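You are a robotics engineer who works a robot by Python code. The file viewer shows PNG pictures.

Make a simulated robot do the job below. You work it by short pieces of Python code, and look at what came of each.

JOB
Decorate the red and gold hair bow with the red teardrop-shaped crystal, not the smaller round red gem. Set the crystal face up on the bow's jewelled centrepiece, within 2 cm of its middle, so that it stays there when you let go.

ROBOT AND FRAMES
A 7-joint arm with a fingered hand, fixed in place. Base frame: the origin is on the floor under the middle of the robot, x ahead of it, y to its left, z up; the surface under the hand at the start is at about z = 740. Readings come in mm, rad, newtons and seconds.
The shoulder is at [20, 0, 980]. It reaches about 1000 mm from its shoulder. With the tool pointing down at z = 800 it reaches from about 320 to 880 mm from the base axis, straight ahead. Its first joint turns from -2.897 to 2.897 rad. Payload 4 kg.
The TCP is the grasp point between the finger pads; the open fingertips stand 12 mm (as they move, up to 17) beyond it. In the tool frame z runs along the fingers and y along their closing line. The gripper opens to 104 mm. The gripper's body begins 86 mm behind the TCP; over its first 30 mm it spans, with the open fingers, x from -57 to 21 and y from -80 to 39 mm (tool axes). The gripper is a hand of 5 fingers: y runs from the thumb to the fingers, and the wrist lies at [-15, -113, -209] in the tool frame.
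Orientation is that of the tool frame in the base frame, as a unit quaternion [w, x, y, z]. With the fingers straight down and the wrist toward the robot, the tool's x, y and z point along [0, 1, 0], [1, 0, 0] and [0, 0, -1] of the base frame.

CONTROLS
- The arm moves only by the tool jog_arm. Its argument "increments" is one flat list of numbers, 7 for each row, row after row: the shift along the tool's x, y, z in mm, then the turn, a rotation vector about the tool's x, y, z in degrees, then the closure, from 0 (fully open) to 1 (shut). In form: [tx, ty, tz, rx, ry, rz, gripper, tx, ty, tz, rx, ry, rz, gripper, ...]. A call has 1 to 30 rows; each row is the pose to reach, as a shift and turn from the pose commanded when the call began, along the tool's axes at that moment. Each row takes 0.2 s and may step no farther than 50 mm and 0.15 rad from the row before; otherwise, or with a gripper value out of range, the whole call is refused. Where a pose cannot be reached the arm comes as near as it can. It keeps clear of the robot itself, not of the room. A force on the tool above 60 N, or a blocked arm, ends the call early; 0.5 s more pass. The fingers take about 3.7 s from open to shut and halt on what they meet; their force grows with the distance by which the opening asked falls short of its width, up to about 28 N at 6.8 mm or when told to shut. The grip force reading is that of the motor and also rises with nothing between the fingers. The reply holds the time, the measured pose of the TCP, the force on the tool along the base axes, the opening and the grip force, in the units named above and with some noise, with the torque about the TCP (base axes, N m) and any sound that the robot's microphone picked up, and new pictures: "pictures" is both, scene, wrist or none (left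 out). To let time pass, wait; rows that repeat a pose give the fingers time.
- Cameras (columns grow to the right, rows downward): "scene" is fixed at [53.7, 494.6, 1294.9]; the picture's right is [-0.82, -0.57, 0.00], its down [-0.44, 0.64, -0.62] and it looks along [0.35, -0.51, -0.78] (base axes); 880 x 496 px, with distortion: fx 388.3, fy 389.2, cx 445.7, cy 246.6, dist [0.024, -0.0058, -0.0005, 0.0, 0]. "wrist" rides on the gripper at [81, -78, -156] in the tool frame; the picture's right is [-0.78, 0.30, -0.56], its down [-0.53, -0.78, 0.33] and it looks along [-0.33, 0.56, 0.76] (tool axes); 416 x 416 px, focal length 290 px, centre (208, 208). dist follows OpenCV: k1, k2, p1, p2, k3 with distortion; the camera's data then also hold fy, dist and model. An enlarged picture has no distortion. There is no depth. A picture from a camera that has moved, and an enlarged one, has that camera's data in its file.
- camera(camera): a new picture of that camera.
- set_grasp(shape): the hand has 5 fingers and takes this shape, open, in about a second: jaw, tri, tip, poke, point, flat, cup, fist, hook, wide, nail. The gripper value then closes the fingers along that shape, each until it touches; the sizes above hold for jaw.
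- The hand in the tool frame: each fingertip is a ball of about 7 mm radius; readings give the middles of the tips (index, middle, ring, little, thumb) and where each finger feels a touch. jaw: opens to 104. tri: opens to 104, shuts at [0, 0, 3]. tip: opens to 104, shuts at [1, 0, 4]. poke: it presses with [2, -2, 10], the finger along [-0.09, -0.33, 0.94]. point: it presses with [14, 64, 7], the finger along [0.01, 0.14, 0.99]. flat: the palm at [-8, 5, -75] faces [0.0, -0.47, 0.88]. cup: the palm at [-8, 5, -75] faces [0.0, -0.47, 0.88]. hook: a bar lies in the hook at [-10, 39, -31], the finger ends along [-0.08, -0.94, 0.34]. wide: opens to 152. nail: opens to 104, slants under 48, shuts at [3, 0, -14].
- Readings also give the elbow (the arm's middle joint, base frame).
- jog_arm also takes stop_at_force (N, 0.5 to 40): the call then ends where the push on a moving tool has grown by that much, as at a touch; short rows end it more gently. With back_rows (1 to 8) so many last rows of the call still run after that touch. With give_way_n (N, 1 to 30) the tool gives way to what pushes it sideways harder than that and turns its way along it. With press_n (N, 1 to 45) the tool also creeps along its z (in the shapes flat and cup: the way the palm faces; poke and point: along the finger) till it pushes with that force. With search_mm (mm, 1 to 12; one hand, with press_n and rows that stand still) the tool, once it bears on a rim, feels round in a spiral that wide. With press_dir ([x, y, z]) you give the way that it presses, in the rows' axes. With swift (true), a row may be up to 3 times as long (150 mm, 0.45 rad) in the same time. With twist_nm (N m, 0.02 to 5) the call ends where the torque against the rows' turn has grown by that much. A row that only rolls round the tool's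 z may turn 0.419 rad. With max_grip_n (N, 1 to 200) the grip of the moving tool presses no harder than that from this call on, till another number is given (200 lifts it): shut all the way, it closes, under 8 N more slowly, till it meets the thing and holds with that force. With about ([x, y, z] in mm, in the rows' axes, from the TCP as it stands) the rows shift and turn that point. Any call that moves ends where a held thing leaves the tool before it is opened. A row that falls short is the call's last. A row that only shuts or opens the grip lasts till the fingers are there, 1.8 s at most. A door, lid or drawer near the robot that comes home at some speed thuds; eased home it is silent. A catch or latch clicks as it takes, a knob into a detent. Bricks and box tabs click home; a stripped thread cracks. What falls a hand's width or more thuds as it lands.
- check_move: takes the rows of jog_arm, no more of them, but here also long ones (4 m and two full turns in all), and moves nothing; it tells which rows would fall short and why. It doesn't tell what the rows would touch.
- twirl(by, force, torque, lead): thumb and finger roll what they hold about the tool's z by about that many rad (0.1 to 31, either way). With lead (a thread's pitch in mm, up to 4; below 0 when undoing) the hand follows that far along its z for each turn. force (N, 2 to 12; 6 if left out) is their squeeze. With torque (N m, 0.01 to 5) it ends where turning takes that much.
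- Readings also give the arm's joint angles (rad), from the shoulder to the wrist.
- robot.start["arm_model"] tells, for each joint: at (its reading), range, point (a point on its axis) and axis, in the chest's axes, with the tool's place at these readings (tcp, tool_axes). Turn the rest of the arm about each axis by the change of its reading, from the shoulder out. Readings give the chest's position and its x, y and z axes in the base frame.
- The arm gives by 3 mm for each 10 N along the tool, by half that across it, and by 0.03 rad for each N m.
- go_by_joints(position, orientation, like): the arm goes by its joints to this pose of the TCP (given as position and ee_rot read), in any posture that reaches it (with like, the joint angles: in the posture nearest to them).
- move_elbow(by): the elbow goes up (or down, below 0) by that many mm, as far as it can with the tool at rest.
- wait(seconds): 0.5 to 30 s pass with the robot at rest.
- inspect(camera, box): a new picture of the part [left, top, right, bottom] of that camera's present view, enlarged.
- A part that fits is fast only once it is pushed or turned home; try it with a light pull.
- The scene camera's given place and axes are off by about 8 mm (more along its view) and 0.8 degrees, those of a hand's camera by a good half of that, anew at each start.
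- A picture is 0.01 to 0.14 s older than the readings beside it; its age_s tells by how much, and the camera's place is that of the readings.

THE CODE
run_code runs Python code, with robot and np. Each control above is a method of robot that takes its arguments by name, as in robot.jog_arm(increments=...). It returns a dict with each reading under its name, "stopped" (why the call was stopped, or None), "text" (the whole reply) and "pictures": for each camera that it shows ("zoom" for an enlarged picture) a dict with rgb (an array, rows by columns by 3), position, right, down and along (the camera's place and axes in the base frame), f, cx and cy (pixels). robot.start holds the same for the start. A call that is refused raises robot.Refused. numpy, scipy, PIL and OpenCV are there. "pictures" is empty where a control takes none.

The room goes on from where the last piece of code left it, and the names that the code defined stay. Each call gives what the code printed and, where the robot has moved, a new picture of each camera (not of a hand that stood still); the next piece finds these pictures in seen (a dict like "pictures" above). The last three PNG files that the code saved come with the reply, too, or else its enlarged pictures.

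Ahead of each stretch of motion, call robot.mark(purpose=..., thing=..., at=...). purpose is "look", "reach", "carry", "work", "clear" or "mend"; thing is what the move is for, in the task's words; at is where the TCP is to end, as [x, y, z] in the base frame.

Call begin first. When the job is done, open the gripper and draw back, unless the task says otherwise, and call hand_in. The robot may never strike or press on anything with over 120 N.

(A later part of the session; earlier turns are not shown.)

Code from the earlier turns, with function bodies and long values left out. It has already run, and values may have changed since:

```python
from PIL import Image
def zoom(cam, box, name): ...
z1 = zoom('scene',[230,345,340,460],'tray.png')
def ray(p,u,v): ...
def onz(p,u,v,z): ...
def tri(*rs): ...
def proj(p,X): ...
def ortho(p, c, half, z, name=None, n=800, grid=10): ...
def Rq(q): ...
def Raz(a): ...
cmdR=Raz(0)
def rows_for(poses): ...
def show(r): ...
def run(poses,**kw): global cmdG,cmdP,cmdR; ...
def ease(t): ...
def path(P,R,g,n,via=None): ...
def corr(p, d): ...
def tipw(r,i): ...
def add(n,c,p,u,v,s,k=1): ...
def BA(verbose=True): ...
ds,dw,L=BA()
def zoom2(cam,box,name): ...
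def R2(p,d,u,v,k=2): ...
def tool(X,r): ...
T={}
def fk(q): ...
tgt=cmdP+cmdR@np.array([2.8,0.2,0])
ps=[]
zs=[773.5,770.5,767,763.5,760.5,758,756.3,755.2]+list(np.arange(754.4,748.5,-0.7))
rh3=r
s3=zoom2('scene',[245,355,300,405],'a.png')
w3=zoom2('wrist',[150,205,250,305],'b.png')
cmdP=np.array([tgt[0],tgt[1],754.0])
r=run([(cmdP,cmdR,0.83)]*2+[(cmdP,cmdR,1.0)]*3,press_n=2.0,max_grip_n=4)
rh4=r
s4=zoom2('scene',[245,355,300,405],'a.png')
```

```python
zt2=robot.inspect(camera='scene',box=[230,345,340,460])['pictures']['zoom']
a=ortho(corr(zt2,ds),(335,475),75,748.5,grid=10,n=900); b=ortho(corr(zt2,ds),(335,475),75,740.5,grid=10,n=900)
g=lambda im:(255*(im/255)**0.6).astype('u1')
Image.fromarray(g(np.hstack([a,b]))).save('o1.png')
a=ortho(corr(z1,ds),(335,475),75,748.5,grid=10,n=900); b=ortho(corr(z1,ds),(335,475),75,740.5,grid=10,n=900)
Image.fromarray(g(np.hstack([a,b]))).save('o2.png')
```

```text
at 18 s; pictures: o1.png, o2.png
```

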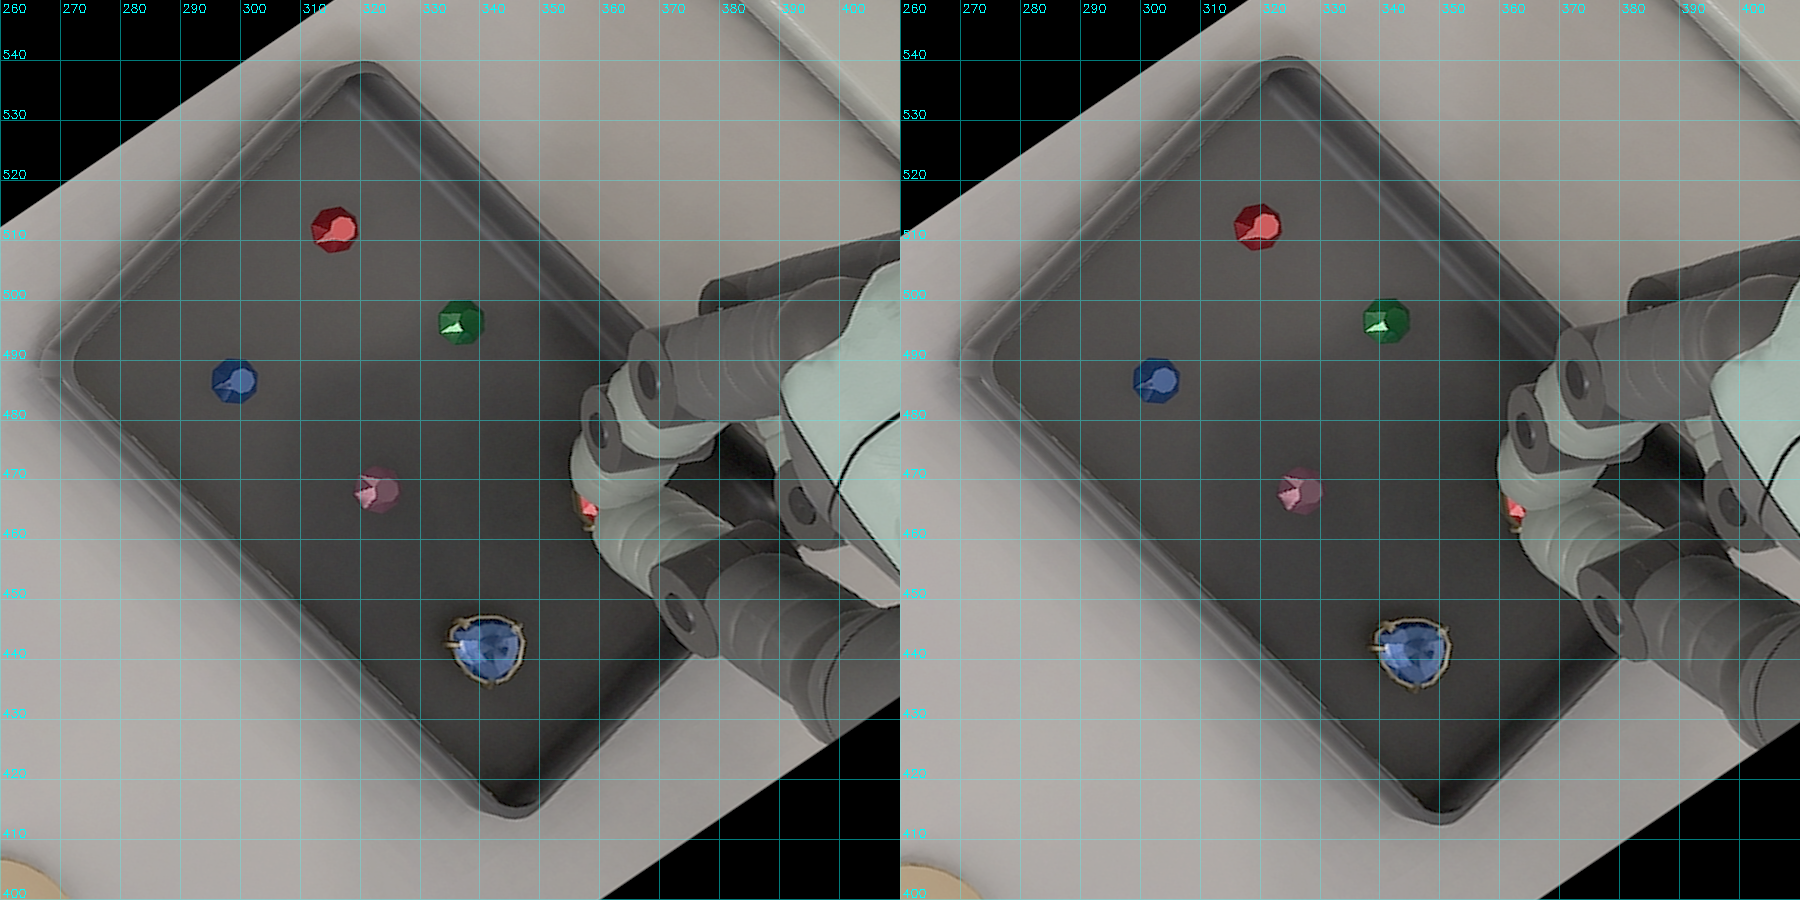

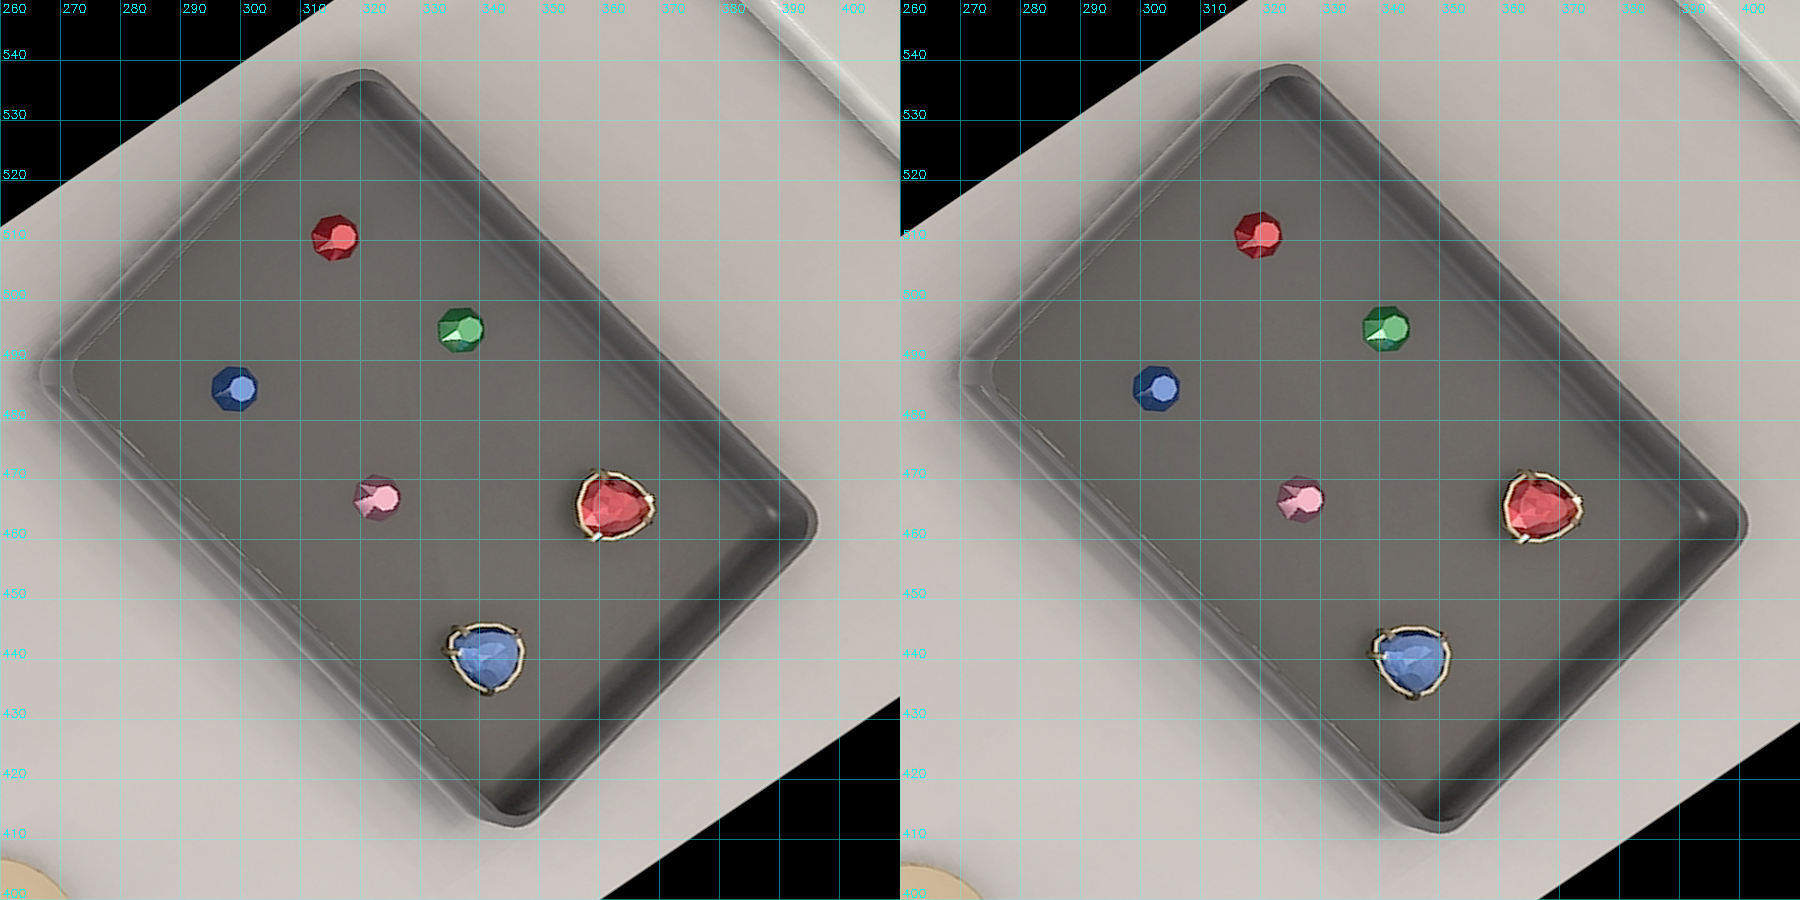

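```python
robot.mark(purpose='mend',thing='red teardrop-shaped crystal (slide it to the middle of the tray)',at=[337.6,478.1,756])
cmdP[2]=755.5
P0=cmdP.copy(); D=np.array([-27.3,11.3,0])
ps=path(P0+D*0.3,Raz(107+34*0.3),1.0,7)
r=run(ps,press_n=1.0)
s5=zoom2('scene',[245,355,315,415],'a.png')
w5=zoom2('wrist',[140,195,240,295],'b.png')
```

```text
t: 19.7
position: [356.0, 468.6, 756.6]
ee_rot: [0.0, -0.234, 0.972, -0.001]
force: [0.6, 0.4, 2.1]
wrist_torque: [-0.01, -0.02, 0.01]
finger_gap: 0.0
finger_force: 2.6
shape: tip
fingertips: [[2.0, 6.4, 4.5], [-8.7, -4.3, -53.5], [-23.9, -5.9, -61.2], [-35.3, -7.6, -66.8], [0.0, -6.4, 3.2]]
joint angles: [-0.325, 0.946, 0.644, 1.525, 0.197, 0.63, -1.501]
elbow: [310.0, 99.1, 1204.9]
joints allow a turn about the tool's z of: [4.538, -2.269]
chest position: [0.5, -0.9, 979.9]
chest axes: [[1.0, 0.0, 0.0], [0.0, 1.0, 0.0], [0.0, 0.0, 1.0]]
at 20 s; pictures: scene, wrist, a.png, b.png
```

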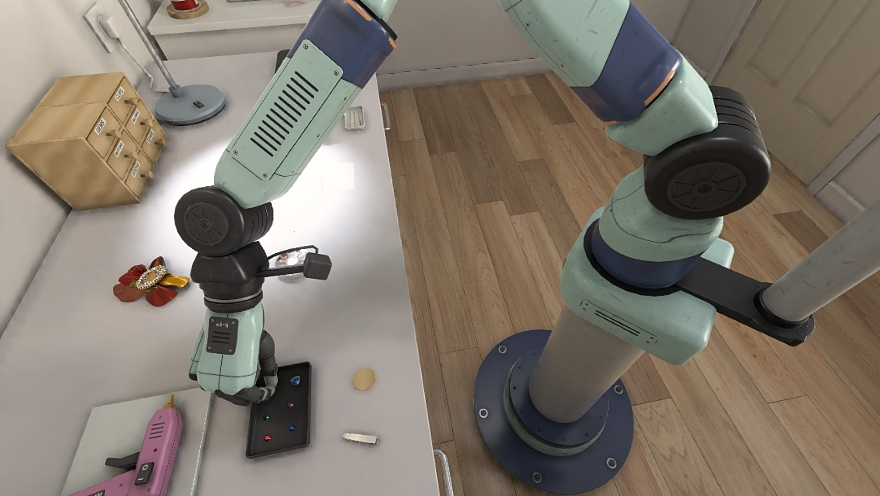

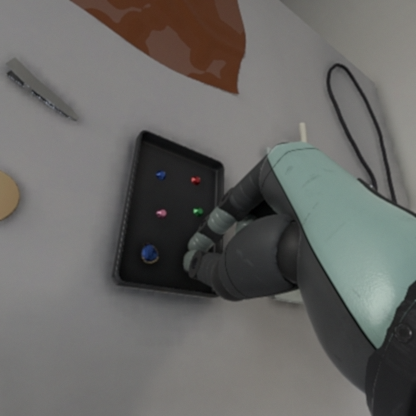

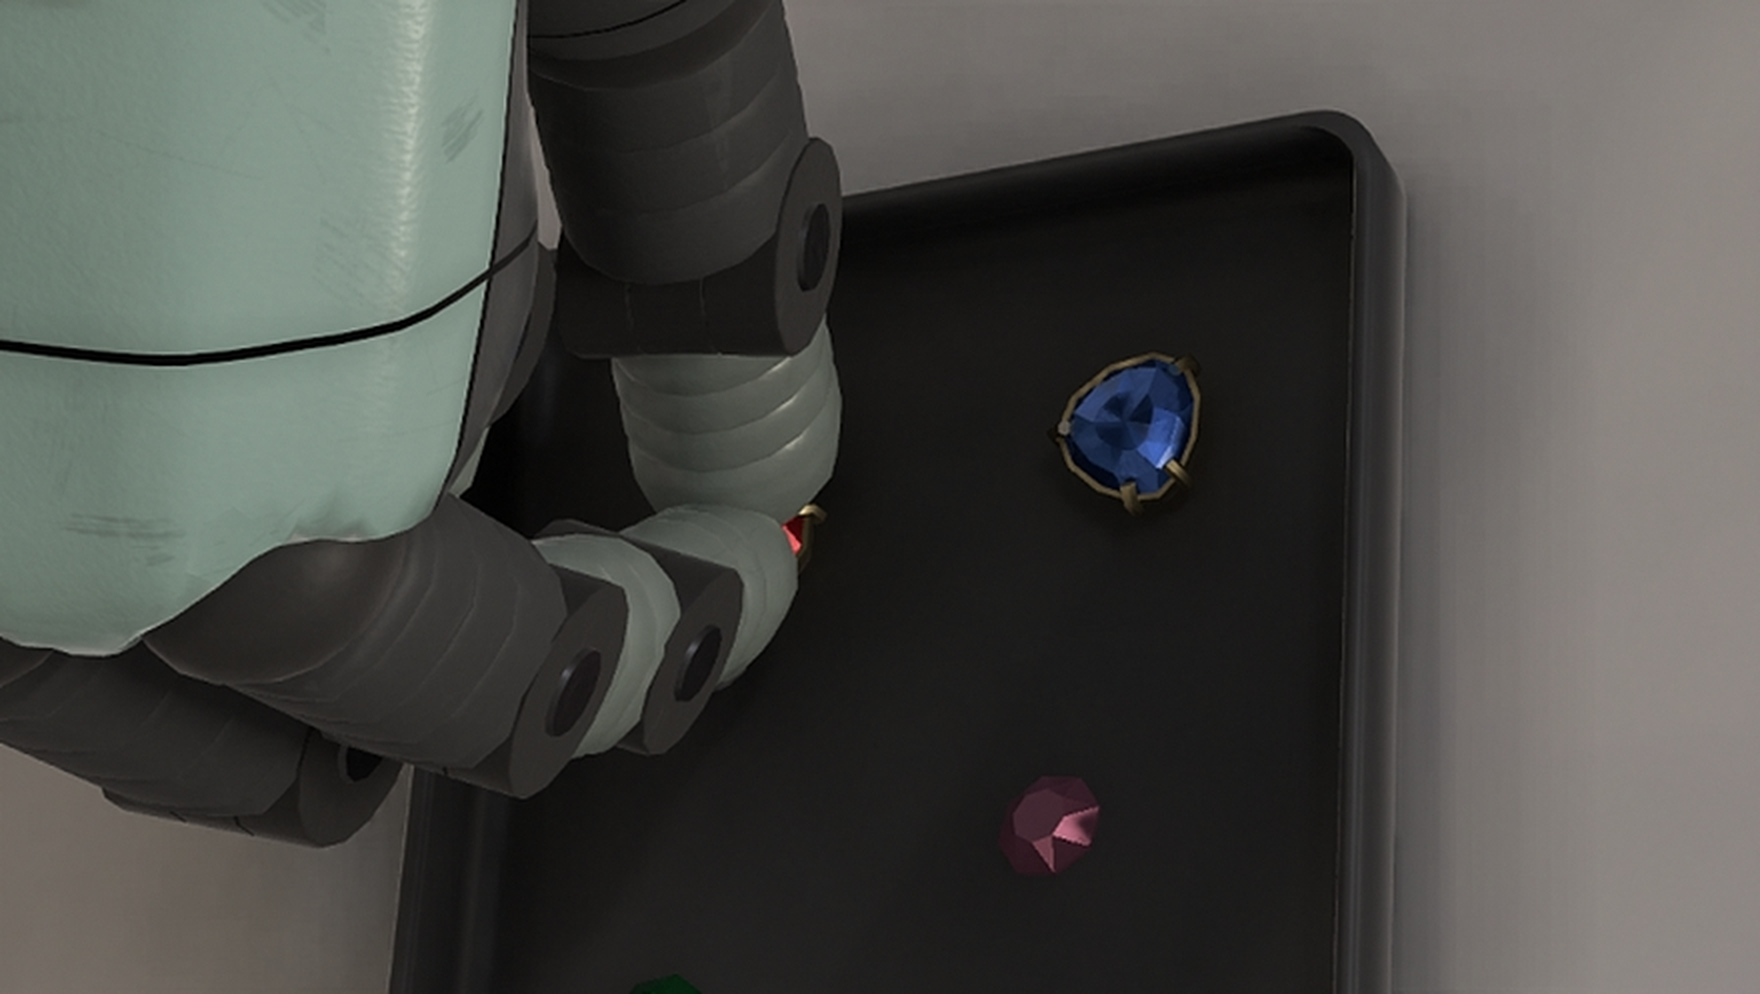

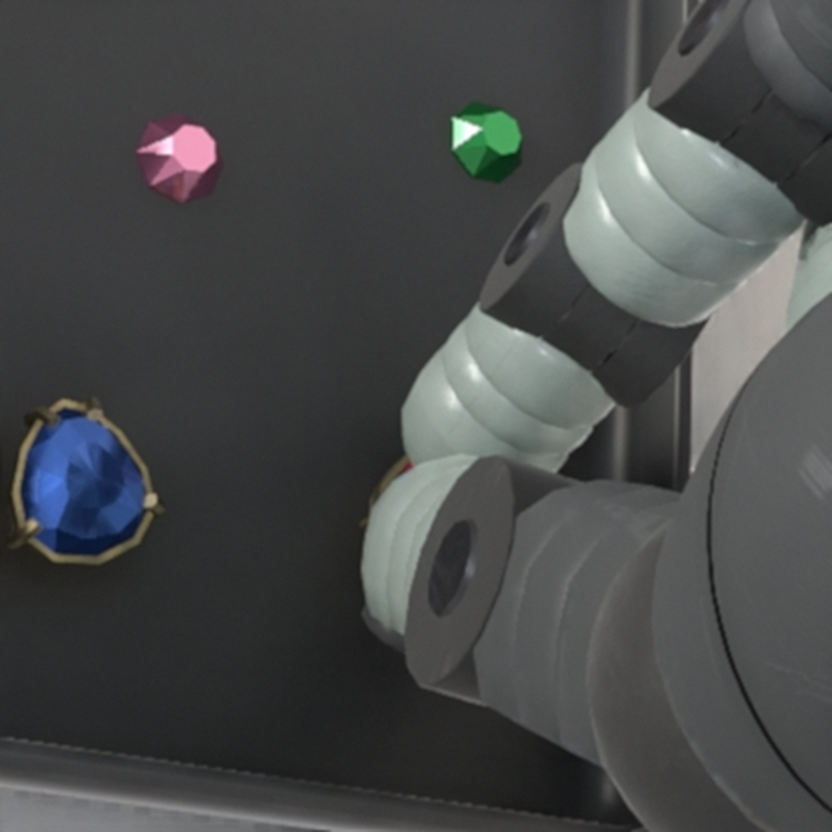

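```python
rh5=r
def S(p,u,v,z,k=2): return onz(corr(p,ds),(u+.5)/k-.5,(v+.5)/k-.5,z)
print('pink',S(s3,1212,851,743),S(s4,1196,866,743),S(s5,1040,810,743))
print('blue prong',S(s3,1253,397,743),S(s4,1237,412,743),S(s5,1065,429,743))
print('red prong',S(s3,950,489,742),S(s4,935,511,742),S(s5,818,513,742))
print('gem',S(s3,851,526,742.7))
for rr in (rh3,rh4,rh5): print(rr['position'],fk(rr['joint angles'])[0])
zt3=robot.inspect(camera='scene',box=[230,350,340,465])['pictures']['zoom']
a=ortho(corr(zt3,ds),(330,480),75,748.5,grid=10,n=900); b=ortho(corr(zt3,ds),(330,480),75,740.5,grid=10,n=900)
Image.fromarray(g(np.hstack([a,b]))).save('o1.png')
```

```text
pink [326.92 466.47 743.  ] [327.06 467.77 743.  ] [320.29 471.57 743.  ]
blue prong [348.52 443.37 743.  ] [348.64 444.74 743.  ] [342.25 449.16 743.  ]
red prong [361.71 459.78 742.  ] [361.37 461.42 742.  ] [354.49 465.53 742.  ]
gem [365.02 465.47 742.7 ]
[363.4, 465.4, 754.3] [364.68 464.31 754.34]
[365.2, 466.2, 756.1] [365.02 463.86 755.07]
[356.0, 468.6, 756.6] [356.88 468.18 756.55]
at 20 s; pictures: o1.png
```

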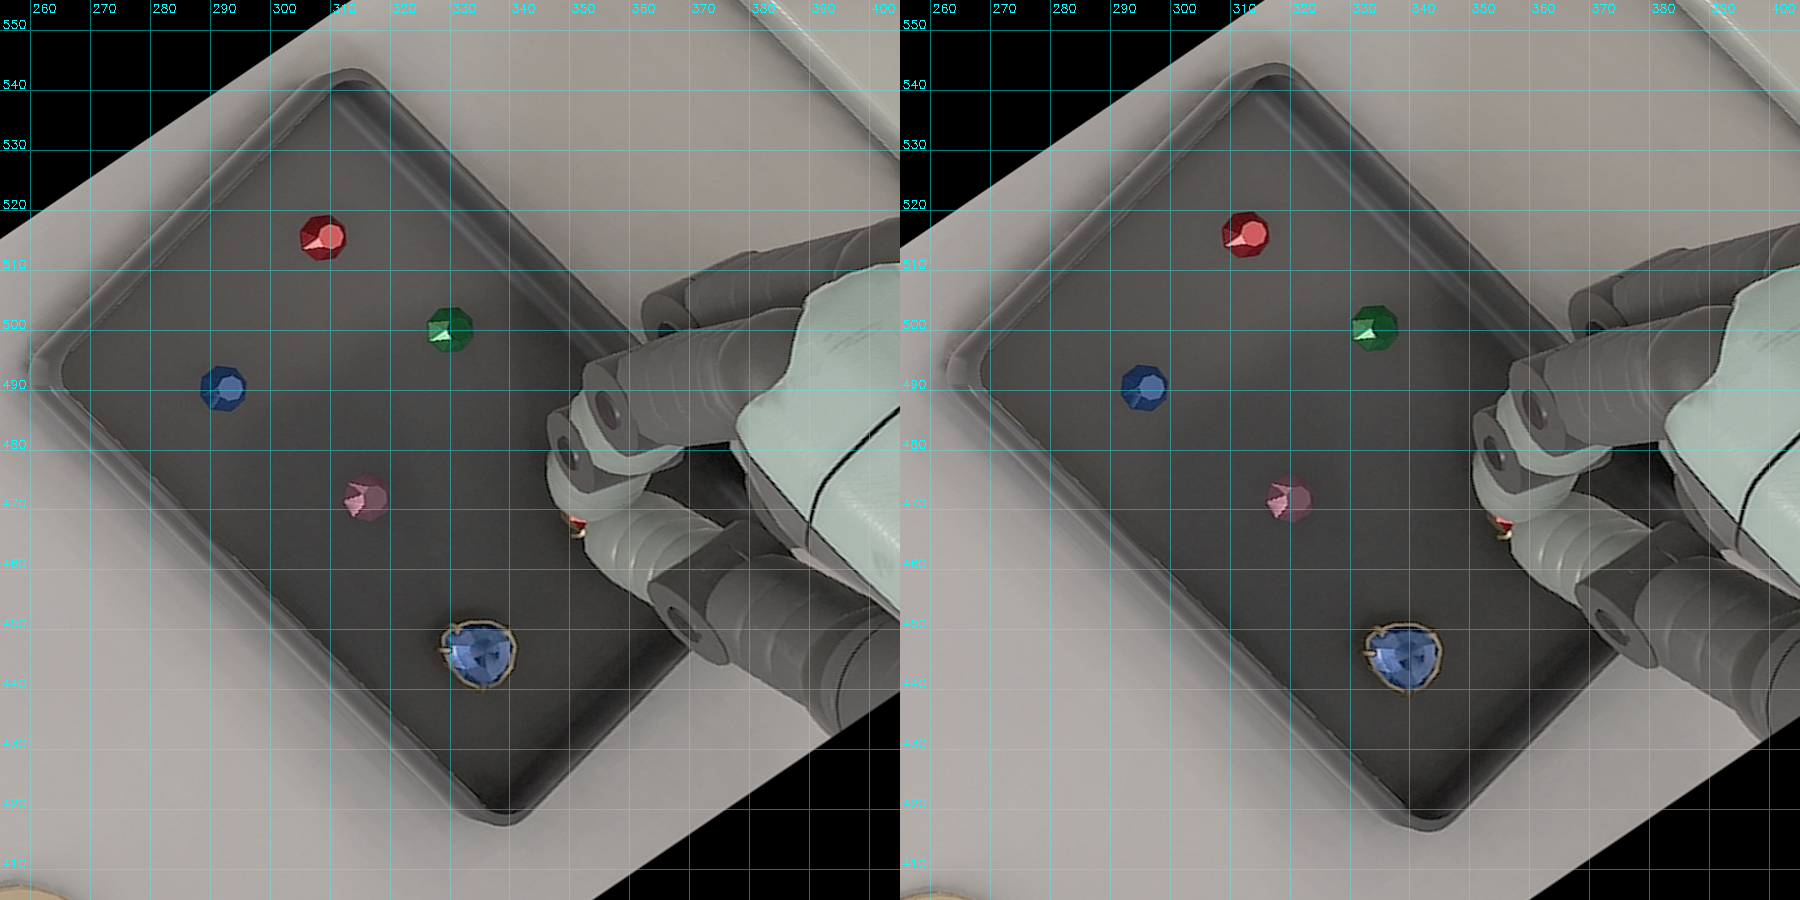

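```python
robot.mark(purpose='mend',thing='red teardrop-shaped crystal (get behind it to push)',at=[371.5,466,755])
cmdP[2]=756.0
tgt=np.array([372.2,465.6,756.5])
ps=path(tgt,Raz(80),1.0,12,via=[cmdP+[0,0,9],cmdP+[0,0,9],tgt+[0,0,9],tgt+[0,0,9]])
ps+=[(np.array([tgt[0],tgt[1],z]),Raz(80),1.0) for z in np.arange(755.8,751.5,-0.6)]
r=run(ps,stop_at_force=1.8)
rh6=r; print(fk(r['joint angles'])[0])
s6=zoom2('scene',[245,355,315,415],'a.png')
w6=zoom2('wrist',[140,195,240,295],'b.png')
```

```text
t: 21.6
position: [357.2, 468.7, 763.7]
ee_rot: [0.0, -0.162, 0.987, 0.0]
force: [0.5, 1.0, 0.4]
wrist_torque: [0.01, -0.01, 0.0]
finger_gap: 0.0
finger_force: 2.7
shape: tip
fingertips: [[2.0, 6.4, 4.5], [-8.7, -4.3, -53.5], [-23.9, -5.9, -61.2], [-35.3, -7.6, -66.8], [0.0, -6.4, 3.2]]
joint angles: [-0.326, 0.897, 0.625, 1.587, 0.243, 0.524, -1.403]
elbow: [300.9, 98.9, 1217.7]
joints allow a turn about the tool's z of: [4.363, -2.443]
chest position: [0.5, -0.9, 979.9]
chest axes: [[1.0, 0.0, 0.0], [0.0, 1.0, 0.0], [0.0, 0.0, 1.0]]
stopped in row 4: the held thing left the tool; the commanded pose is now the measured one
[357.78 466.83 762.88]
at 22 s; pictures: scene, wrist, a.png, b.png
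```

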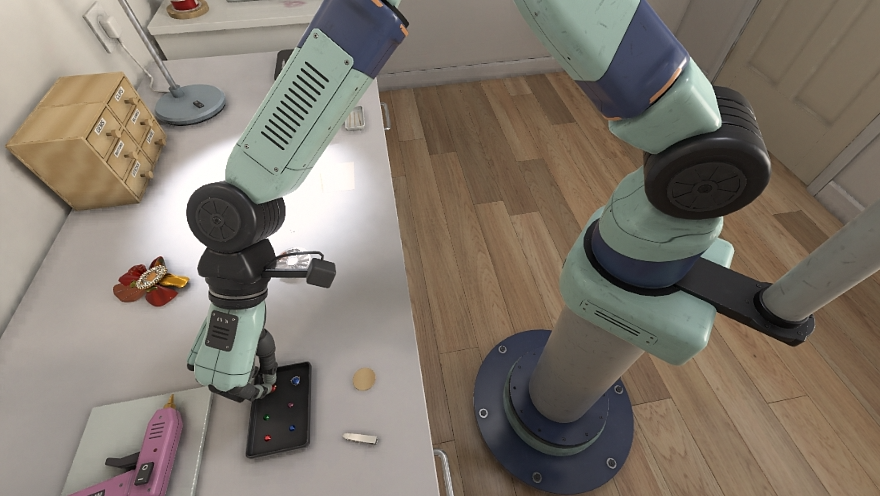

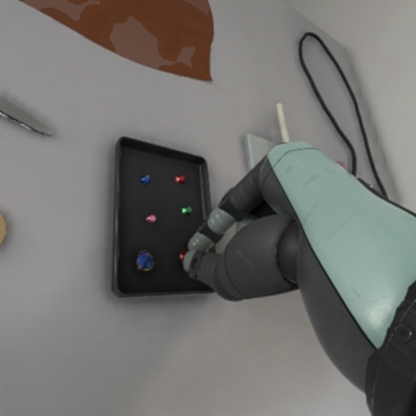

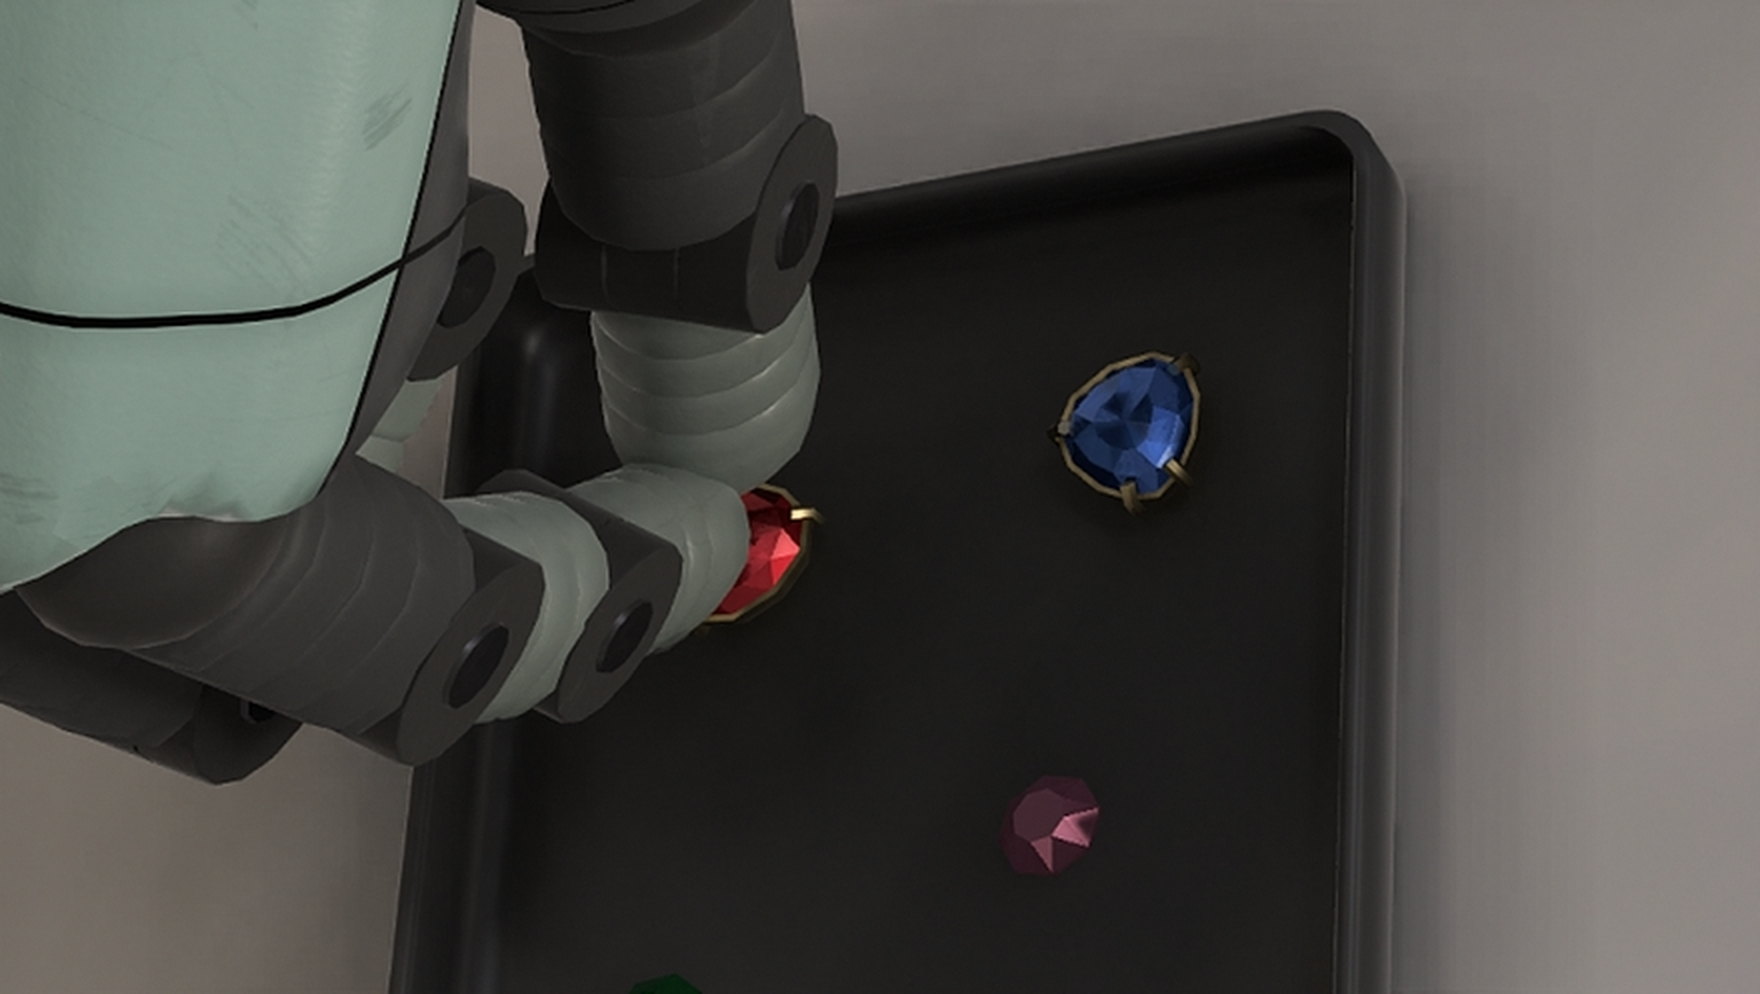

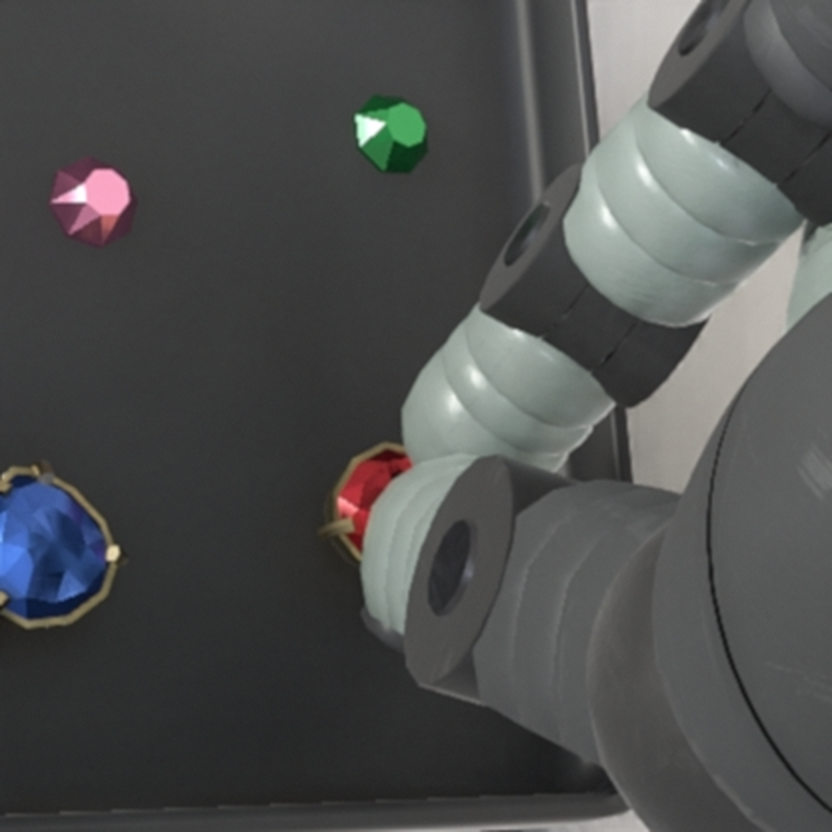

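```python
def az_of(r):
    y=Rq(r['ee_rot'])[:,1]; return np.degrees(np.arctan2(y[1],y[0]))
cmdP=np.array([358.3,467.7,763.2]); cmdR=Raz(az_of(r))
ps=path(tgt,Raz(80),1.0,9,via=[tgt+[0,0,7],tgt+[0,0,6]])
ps+=[(np.array([tgt[0],tgt[1],z]),Raz(80),1.0) for z in np.arange(755.8,751.5,-0.6)]
r=run(ps,stop_at_force=1.8)
rh6=r; print(fk(r['joint angles'])[0])
s6=zoom2('scene',[245,355,315,415],'a.png')
w6=zoom2('wrist',[140,195,240,295],'b.png')
```

```text
t: 25.6
position: [371.0, 466.3, 754.5]
ee_rot: [0.001, 0.085, 0.996, -0.003]
force: [0.6, 1.0, 0.9]
wrist_torque: [0.03, 0.0, 0.01]
finger_gap: 0.0
finger_force: 3.6
shape: tip
fingertips: [[1.8, 5.0, 3.9], [-9.3, -3.4, -52.9], [-23.9, -5.9, -61.2], [-36.5, -6.9, -66.8], [0.0, -6.4, 3.2]]
joint angles: [-0.449, 0.799, 0.466, 1.723, 0.391, 0.175, -1.07]
elbow: [265.5, 119.7, 1245.0]
joints allow a turn about the tool's z of: [3.84, -2.967]
chest position: [0.5, -0.9, 979.9]
chest axes: [[1.0, 0.0, 0.0], [0.0, 1.0, 0.0], [0.0, 0.0, 1.0]]
stopped in row 17: the force on the tool changed by as much as was asked; the commanded pose now lies on the row's line, as far along as the tool got
[371.26 466.25 754.54]
at 26 s; pictures: scene, wrist, a.png, b.png
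```

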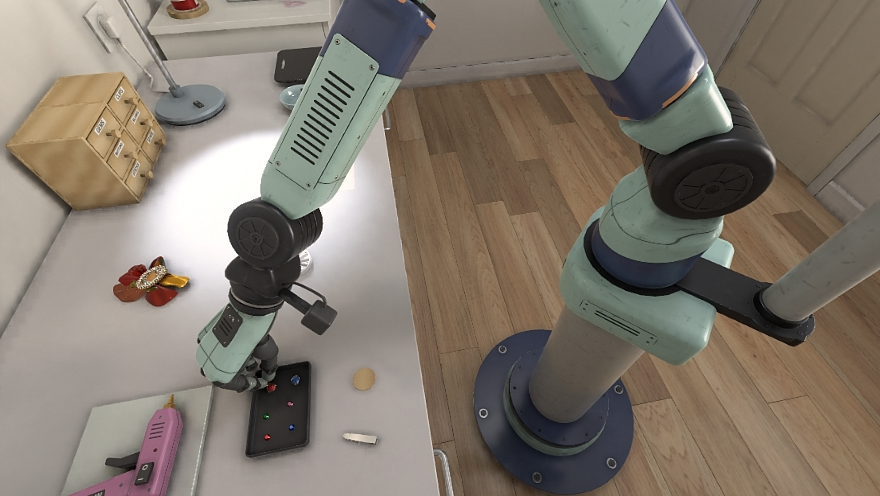

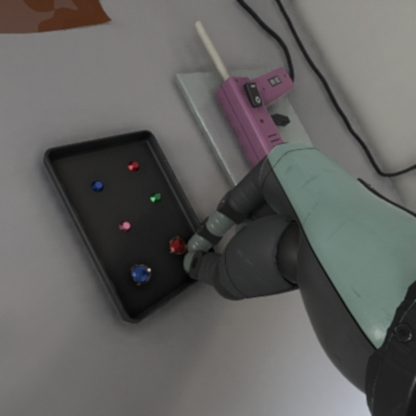

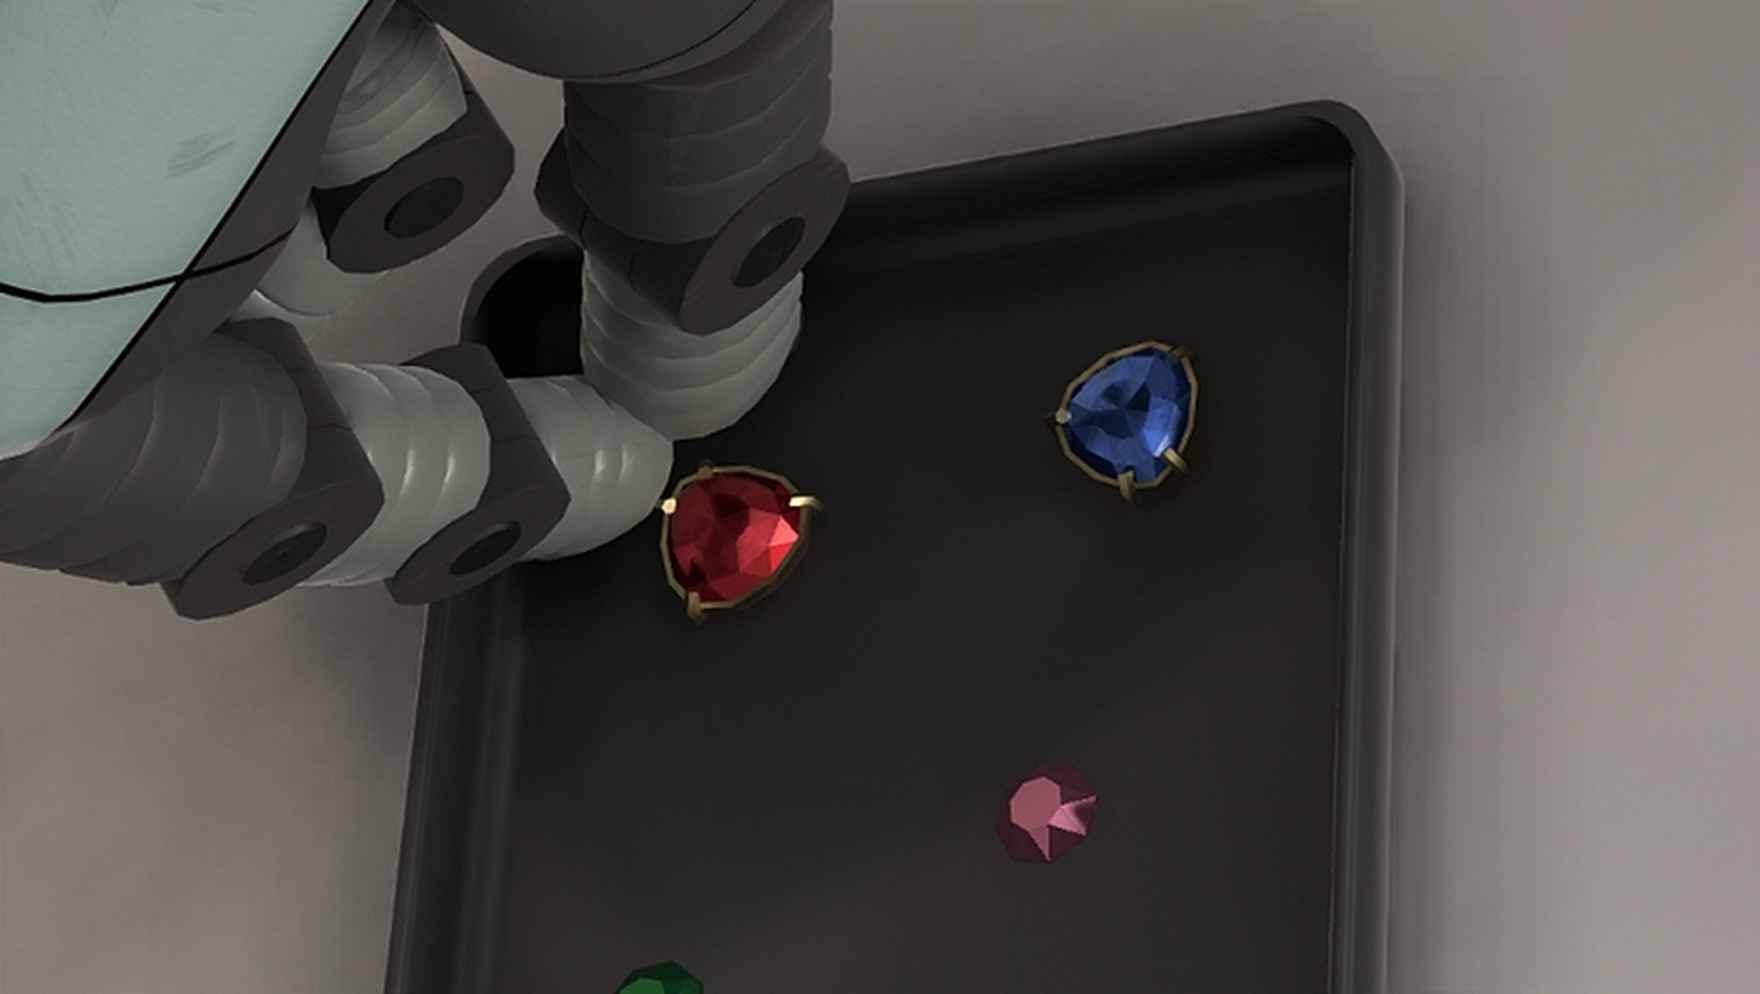

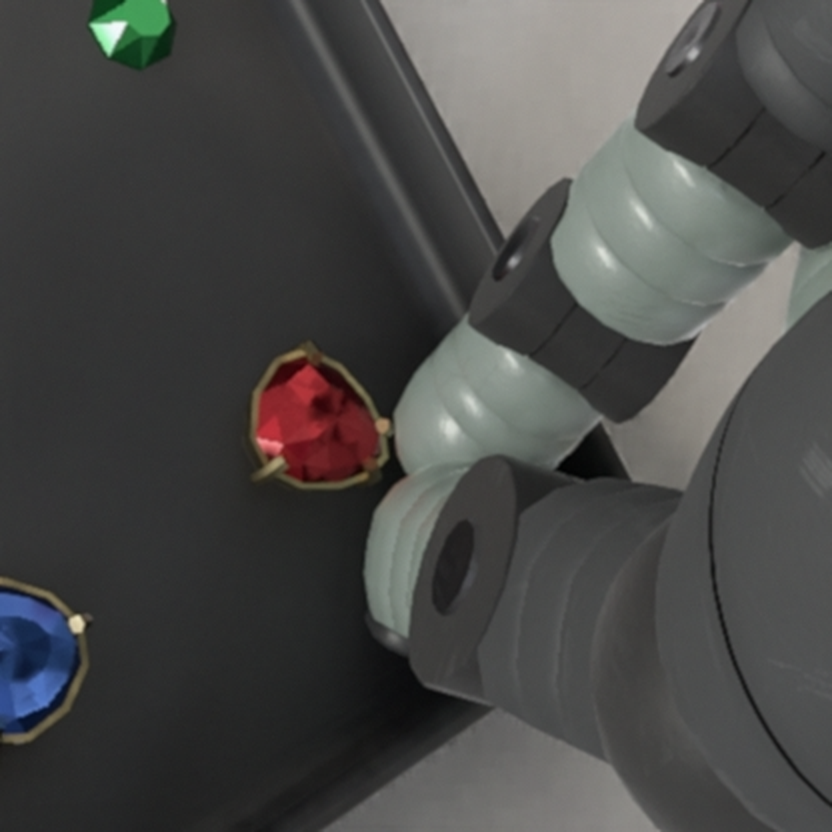

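```python
robot.mark(purpose='work',thing='red teardrop-shaped crystal (push it to the middle of the tray, where the nails have room)',at=[342,479,755.4])
cmdP=np.array([tgt[0],tgt[1],754.3]); P0=cmdP.copy(); D=np.array([-29,12.8,0])
ps=[(P0+[0,0,1.0],cmdR,1.0)]+[(P0+[0,0,1.0]+D*0.4*ease(i/7),cmdR,1.0) for i in range(1,8)]
r=run(ps)
rh7=r; print(fk(r['joint angles'])[0])
s7=zoom2('scene',[245,355,315,415],'a.png')
w7=zoom2('wrist',[140,195,240,295],'b.png')
```

```text
t: 27.9
position: [359.8, 471.6, 755.6]
ee_rot: [0.001, 0.085, 0.996, -0.003]
force: [-0.2, -0.5, 1.6]
wrist_torque: [-0.04, 0.04, -0.02]
finger_gap: 0.0
finger_force: 2.6
shape: tip
fingertips: [[1.8, 5.9, 3.4], [-9.0, -3.4, -54.4], [-23.9, -5.9, -61.2], [-35.6, -7.1, -66.3], [-0.8, -4.4, 3.1]]
joint angles: [-0.473, 0.789, 0.459, 1.738, 0.394, 0.159, -1.052]
elbow: [260.5, 124.1, 1247.6]
joints allow a turn about the tool's z of: [3.84, -2.967]
chest position: [0.5, -0.9, 979.9]
chest axes: [[1.0, 0.0, 0.0], [0.0, 1.0, 0.0], [0.0, 0.0, 1.0]]
[361.08 469.98 754.78]
at 29 s; pictures: scene, wrist, a.png, b.png
```

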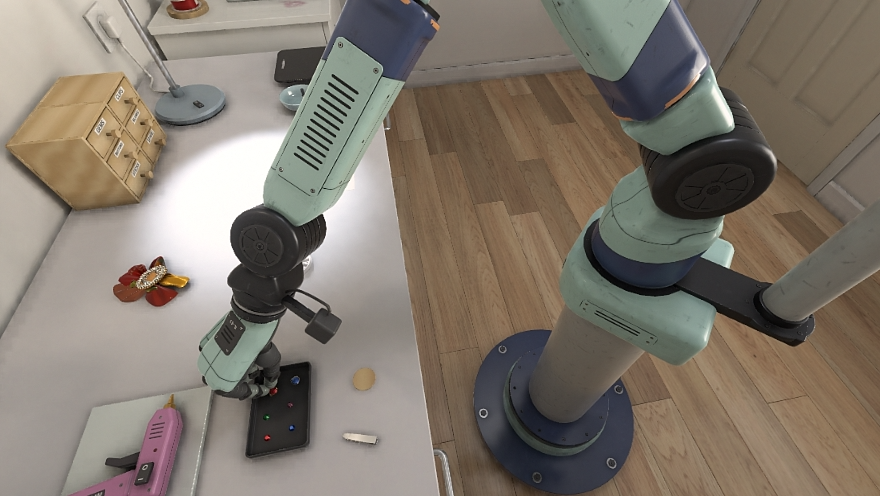

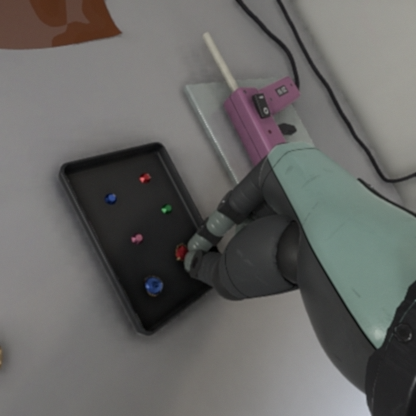

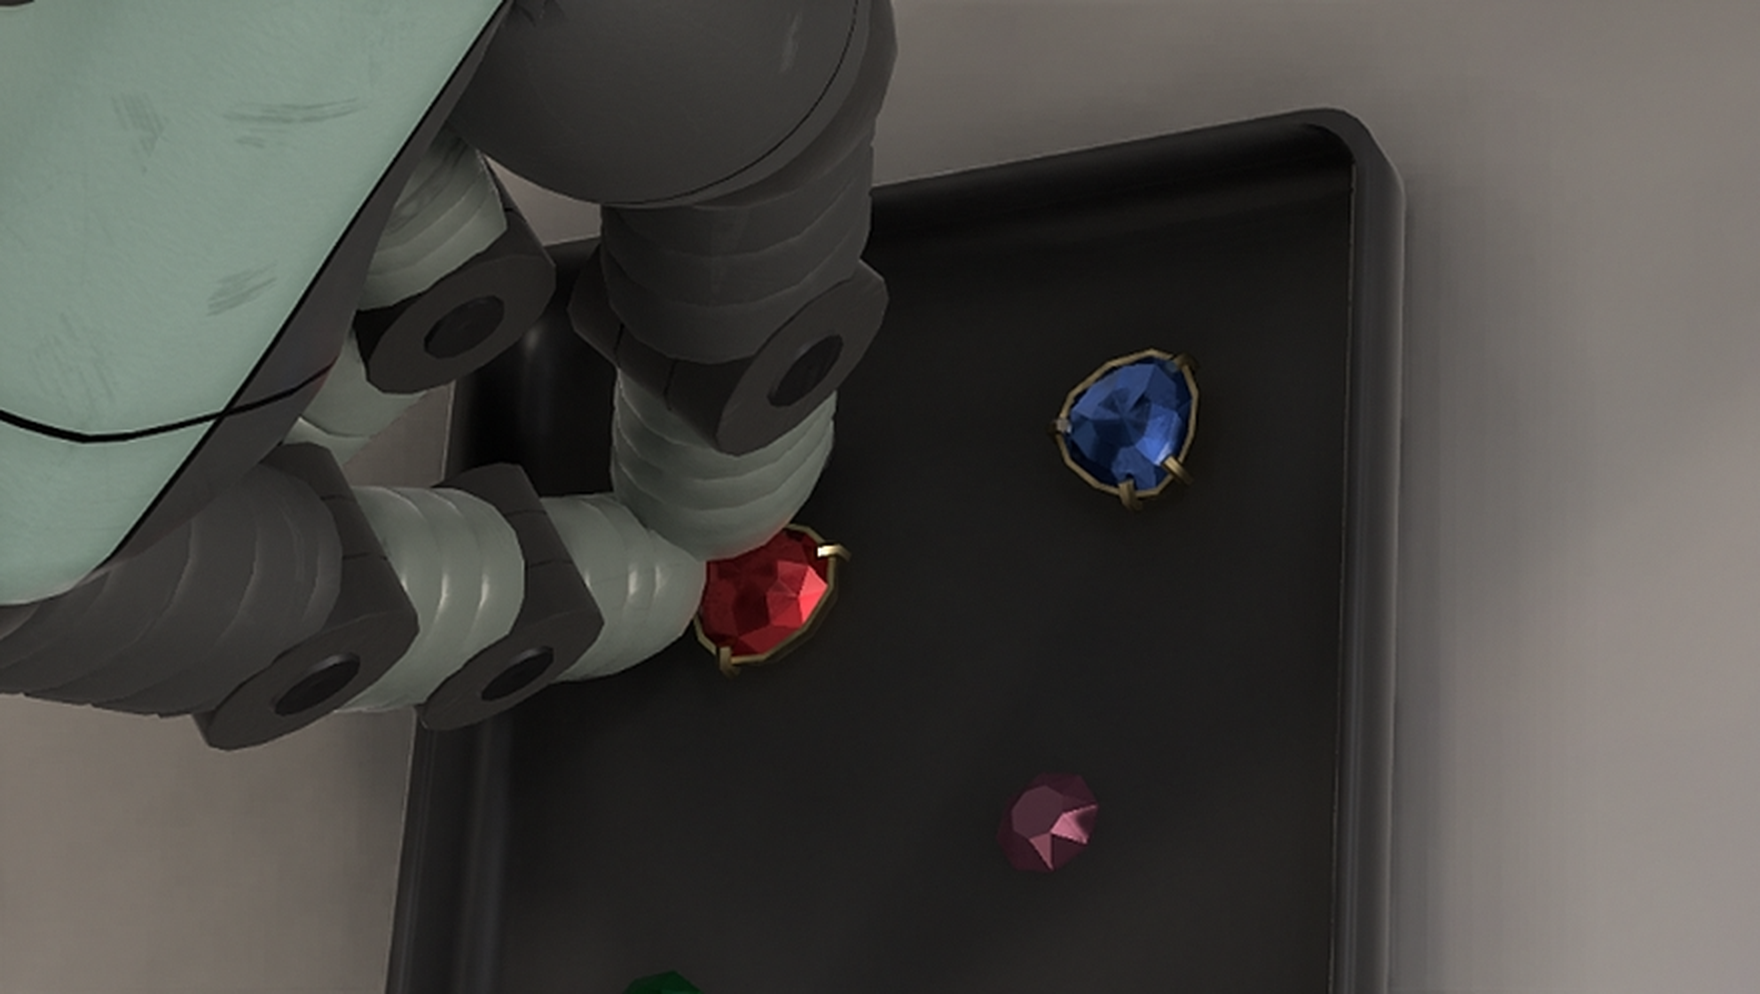

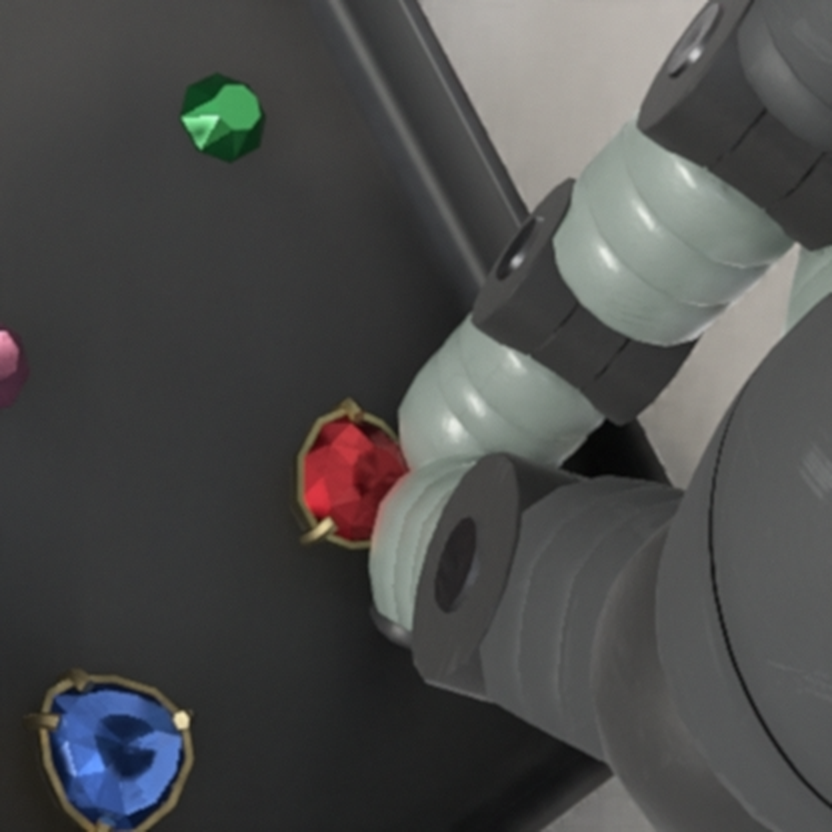

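```python
print('gem',S(s6,733,537,742.7),S(s7,764,591,742.7),'pink',S(s6,1036,801,743),S(s7,1038,808,743))
r=run(path(cmdP+np.array([-9,4.0,0]),cmdR,1.0,6))
rh8=r; print(fk(r['joint angles'])[0])
s8=zoom2('scene',[245,355,315,415],'a.png')
w8=zoom2('wrist',[140,195,240,295],'b.png')
```

```text
gem [358.41 470.87 742.7 ] [352.78 472.4  742.7 ] pink [321.1  471.27 743.  ] [320.55 471.55 743.  ]
t: 30.5
position: [350.1, 475.3, 755.0]
ee_rot: [0.001, 0.085, 0.996, -0.003]
force: [-0.2, -1.3, 0.6]
wrist_torque: [-0.03, 0.05, 0.02]
finger_gap: 0.0
finger_force: 3.2
shape: tip
fingertips: [[0.9, 5.2, 4.0], [-8.2, -2.9, -53.5], [-23.9, -5.9, -61.2], [-37.2, -6.6, -67.8], [-0.8, -4.4, 3.1]]
joint angles: [-0.496, 0.78, 0.454, 1.749, 0.4, 0.147, -1.037]
elbow: [254.8, 126.8, 1254.1]
joints allow a turn about the tool's z of: [3.84, -2.967]
chest position: [0.5, -0.9, 979.9]
chest axes: [[1.0, 0.0, 0.0], [0.0, 1.0, 0.0], [0.0, 0.0, 1.0]]
[351.18 474.79 755.99]
at 32 s; pictures: scene, wrist, a.png, b.png
```

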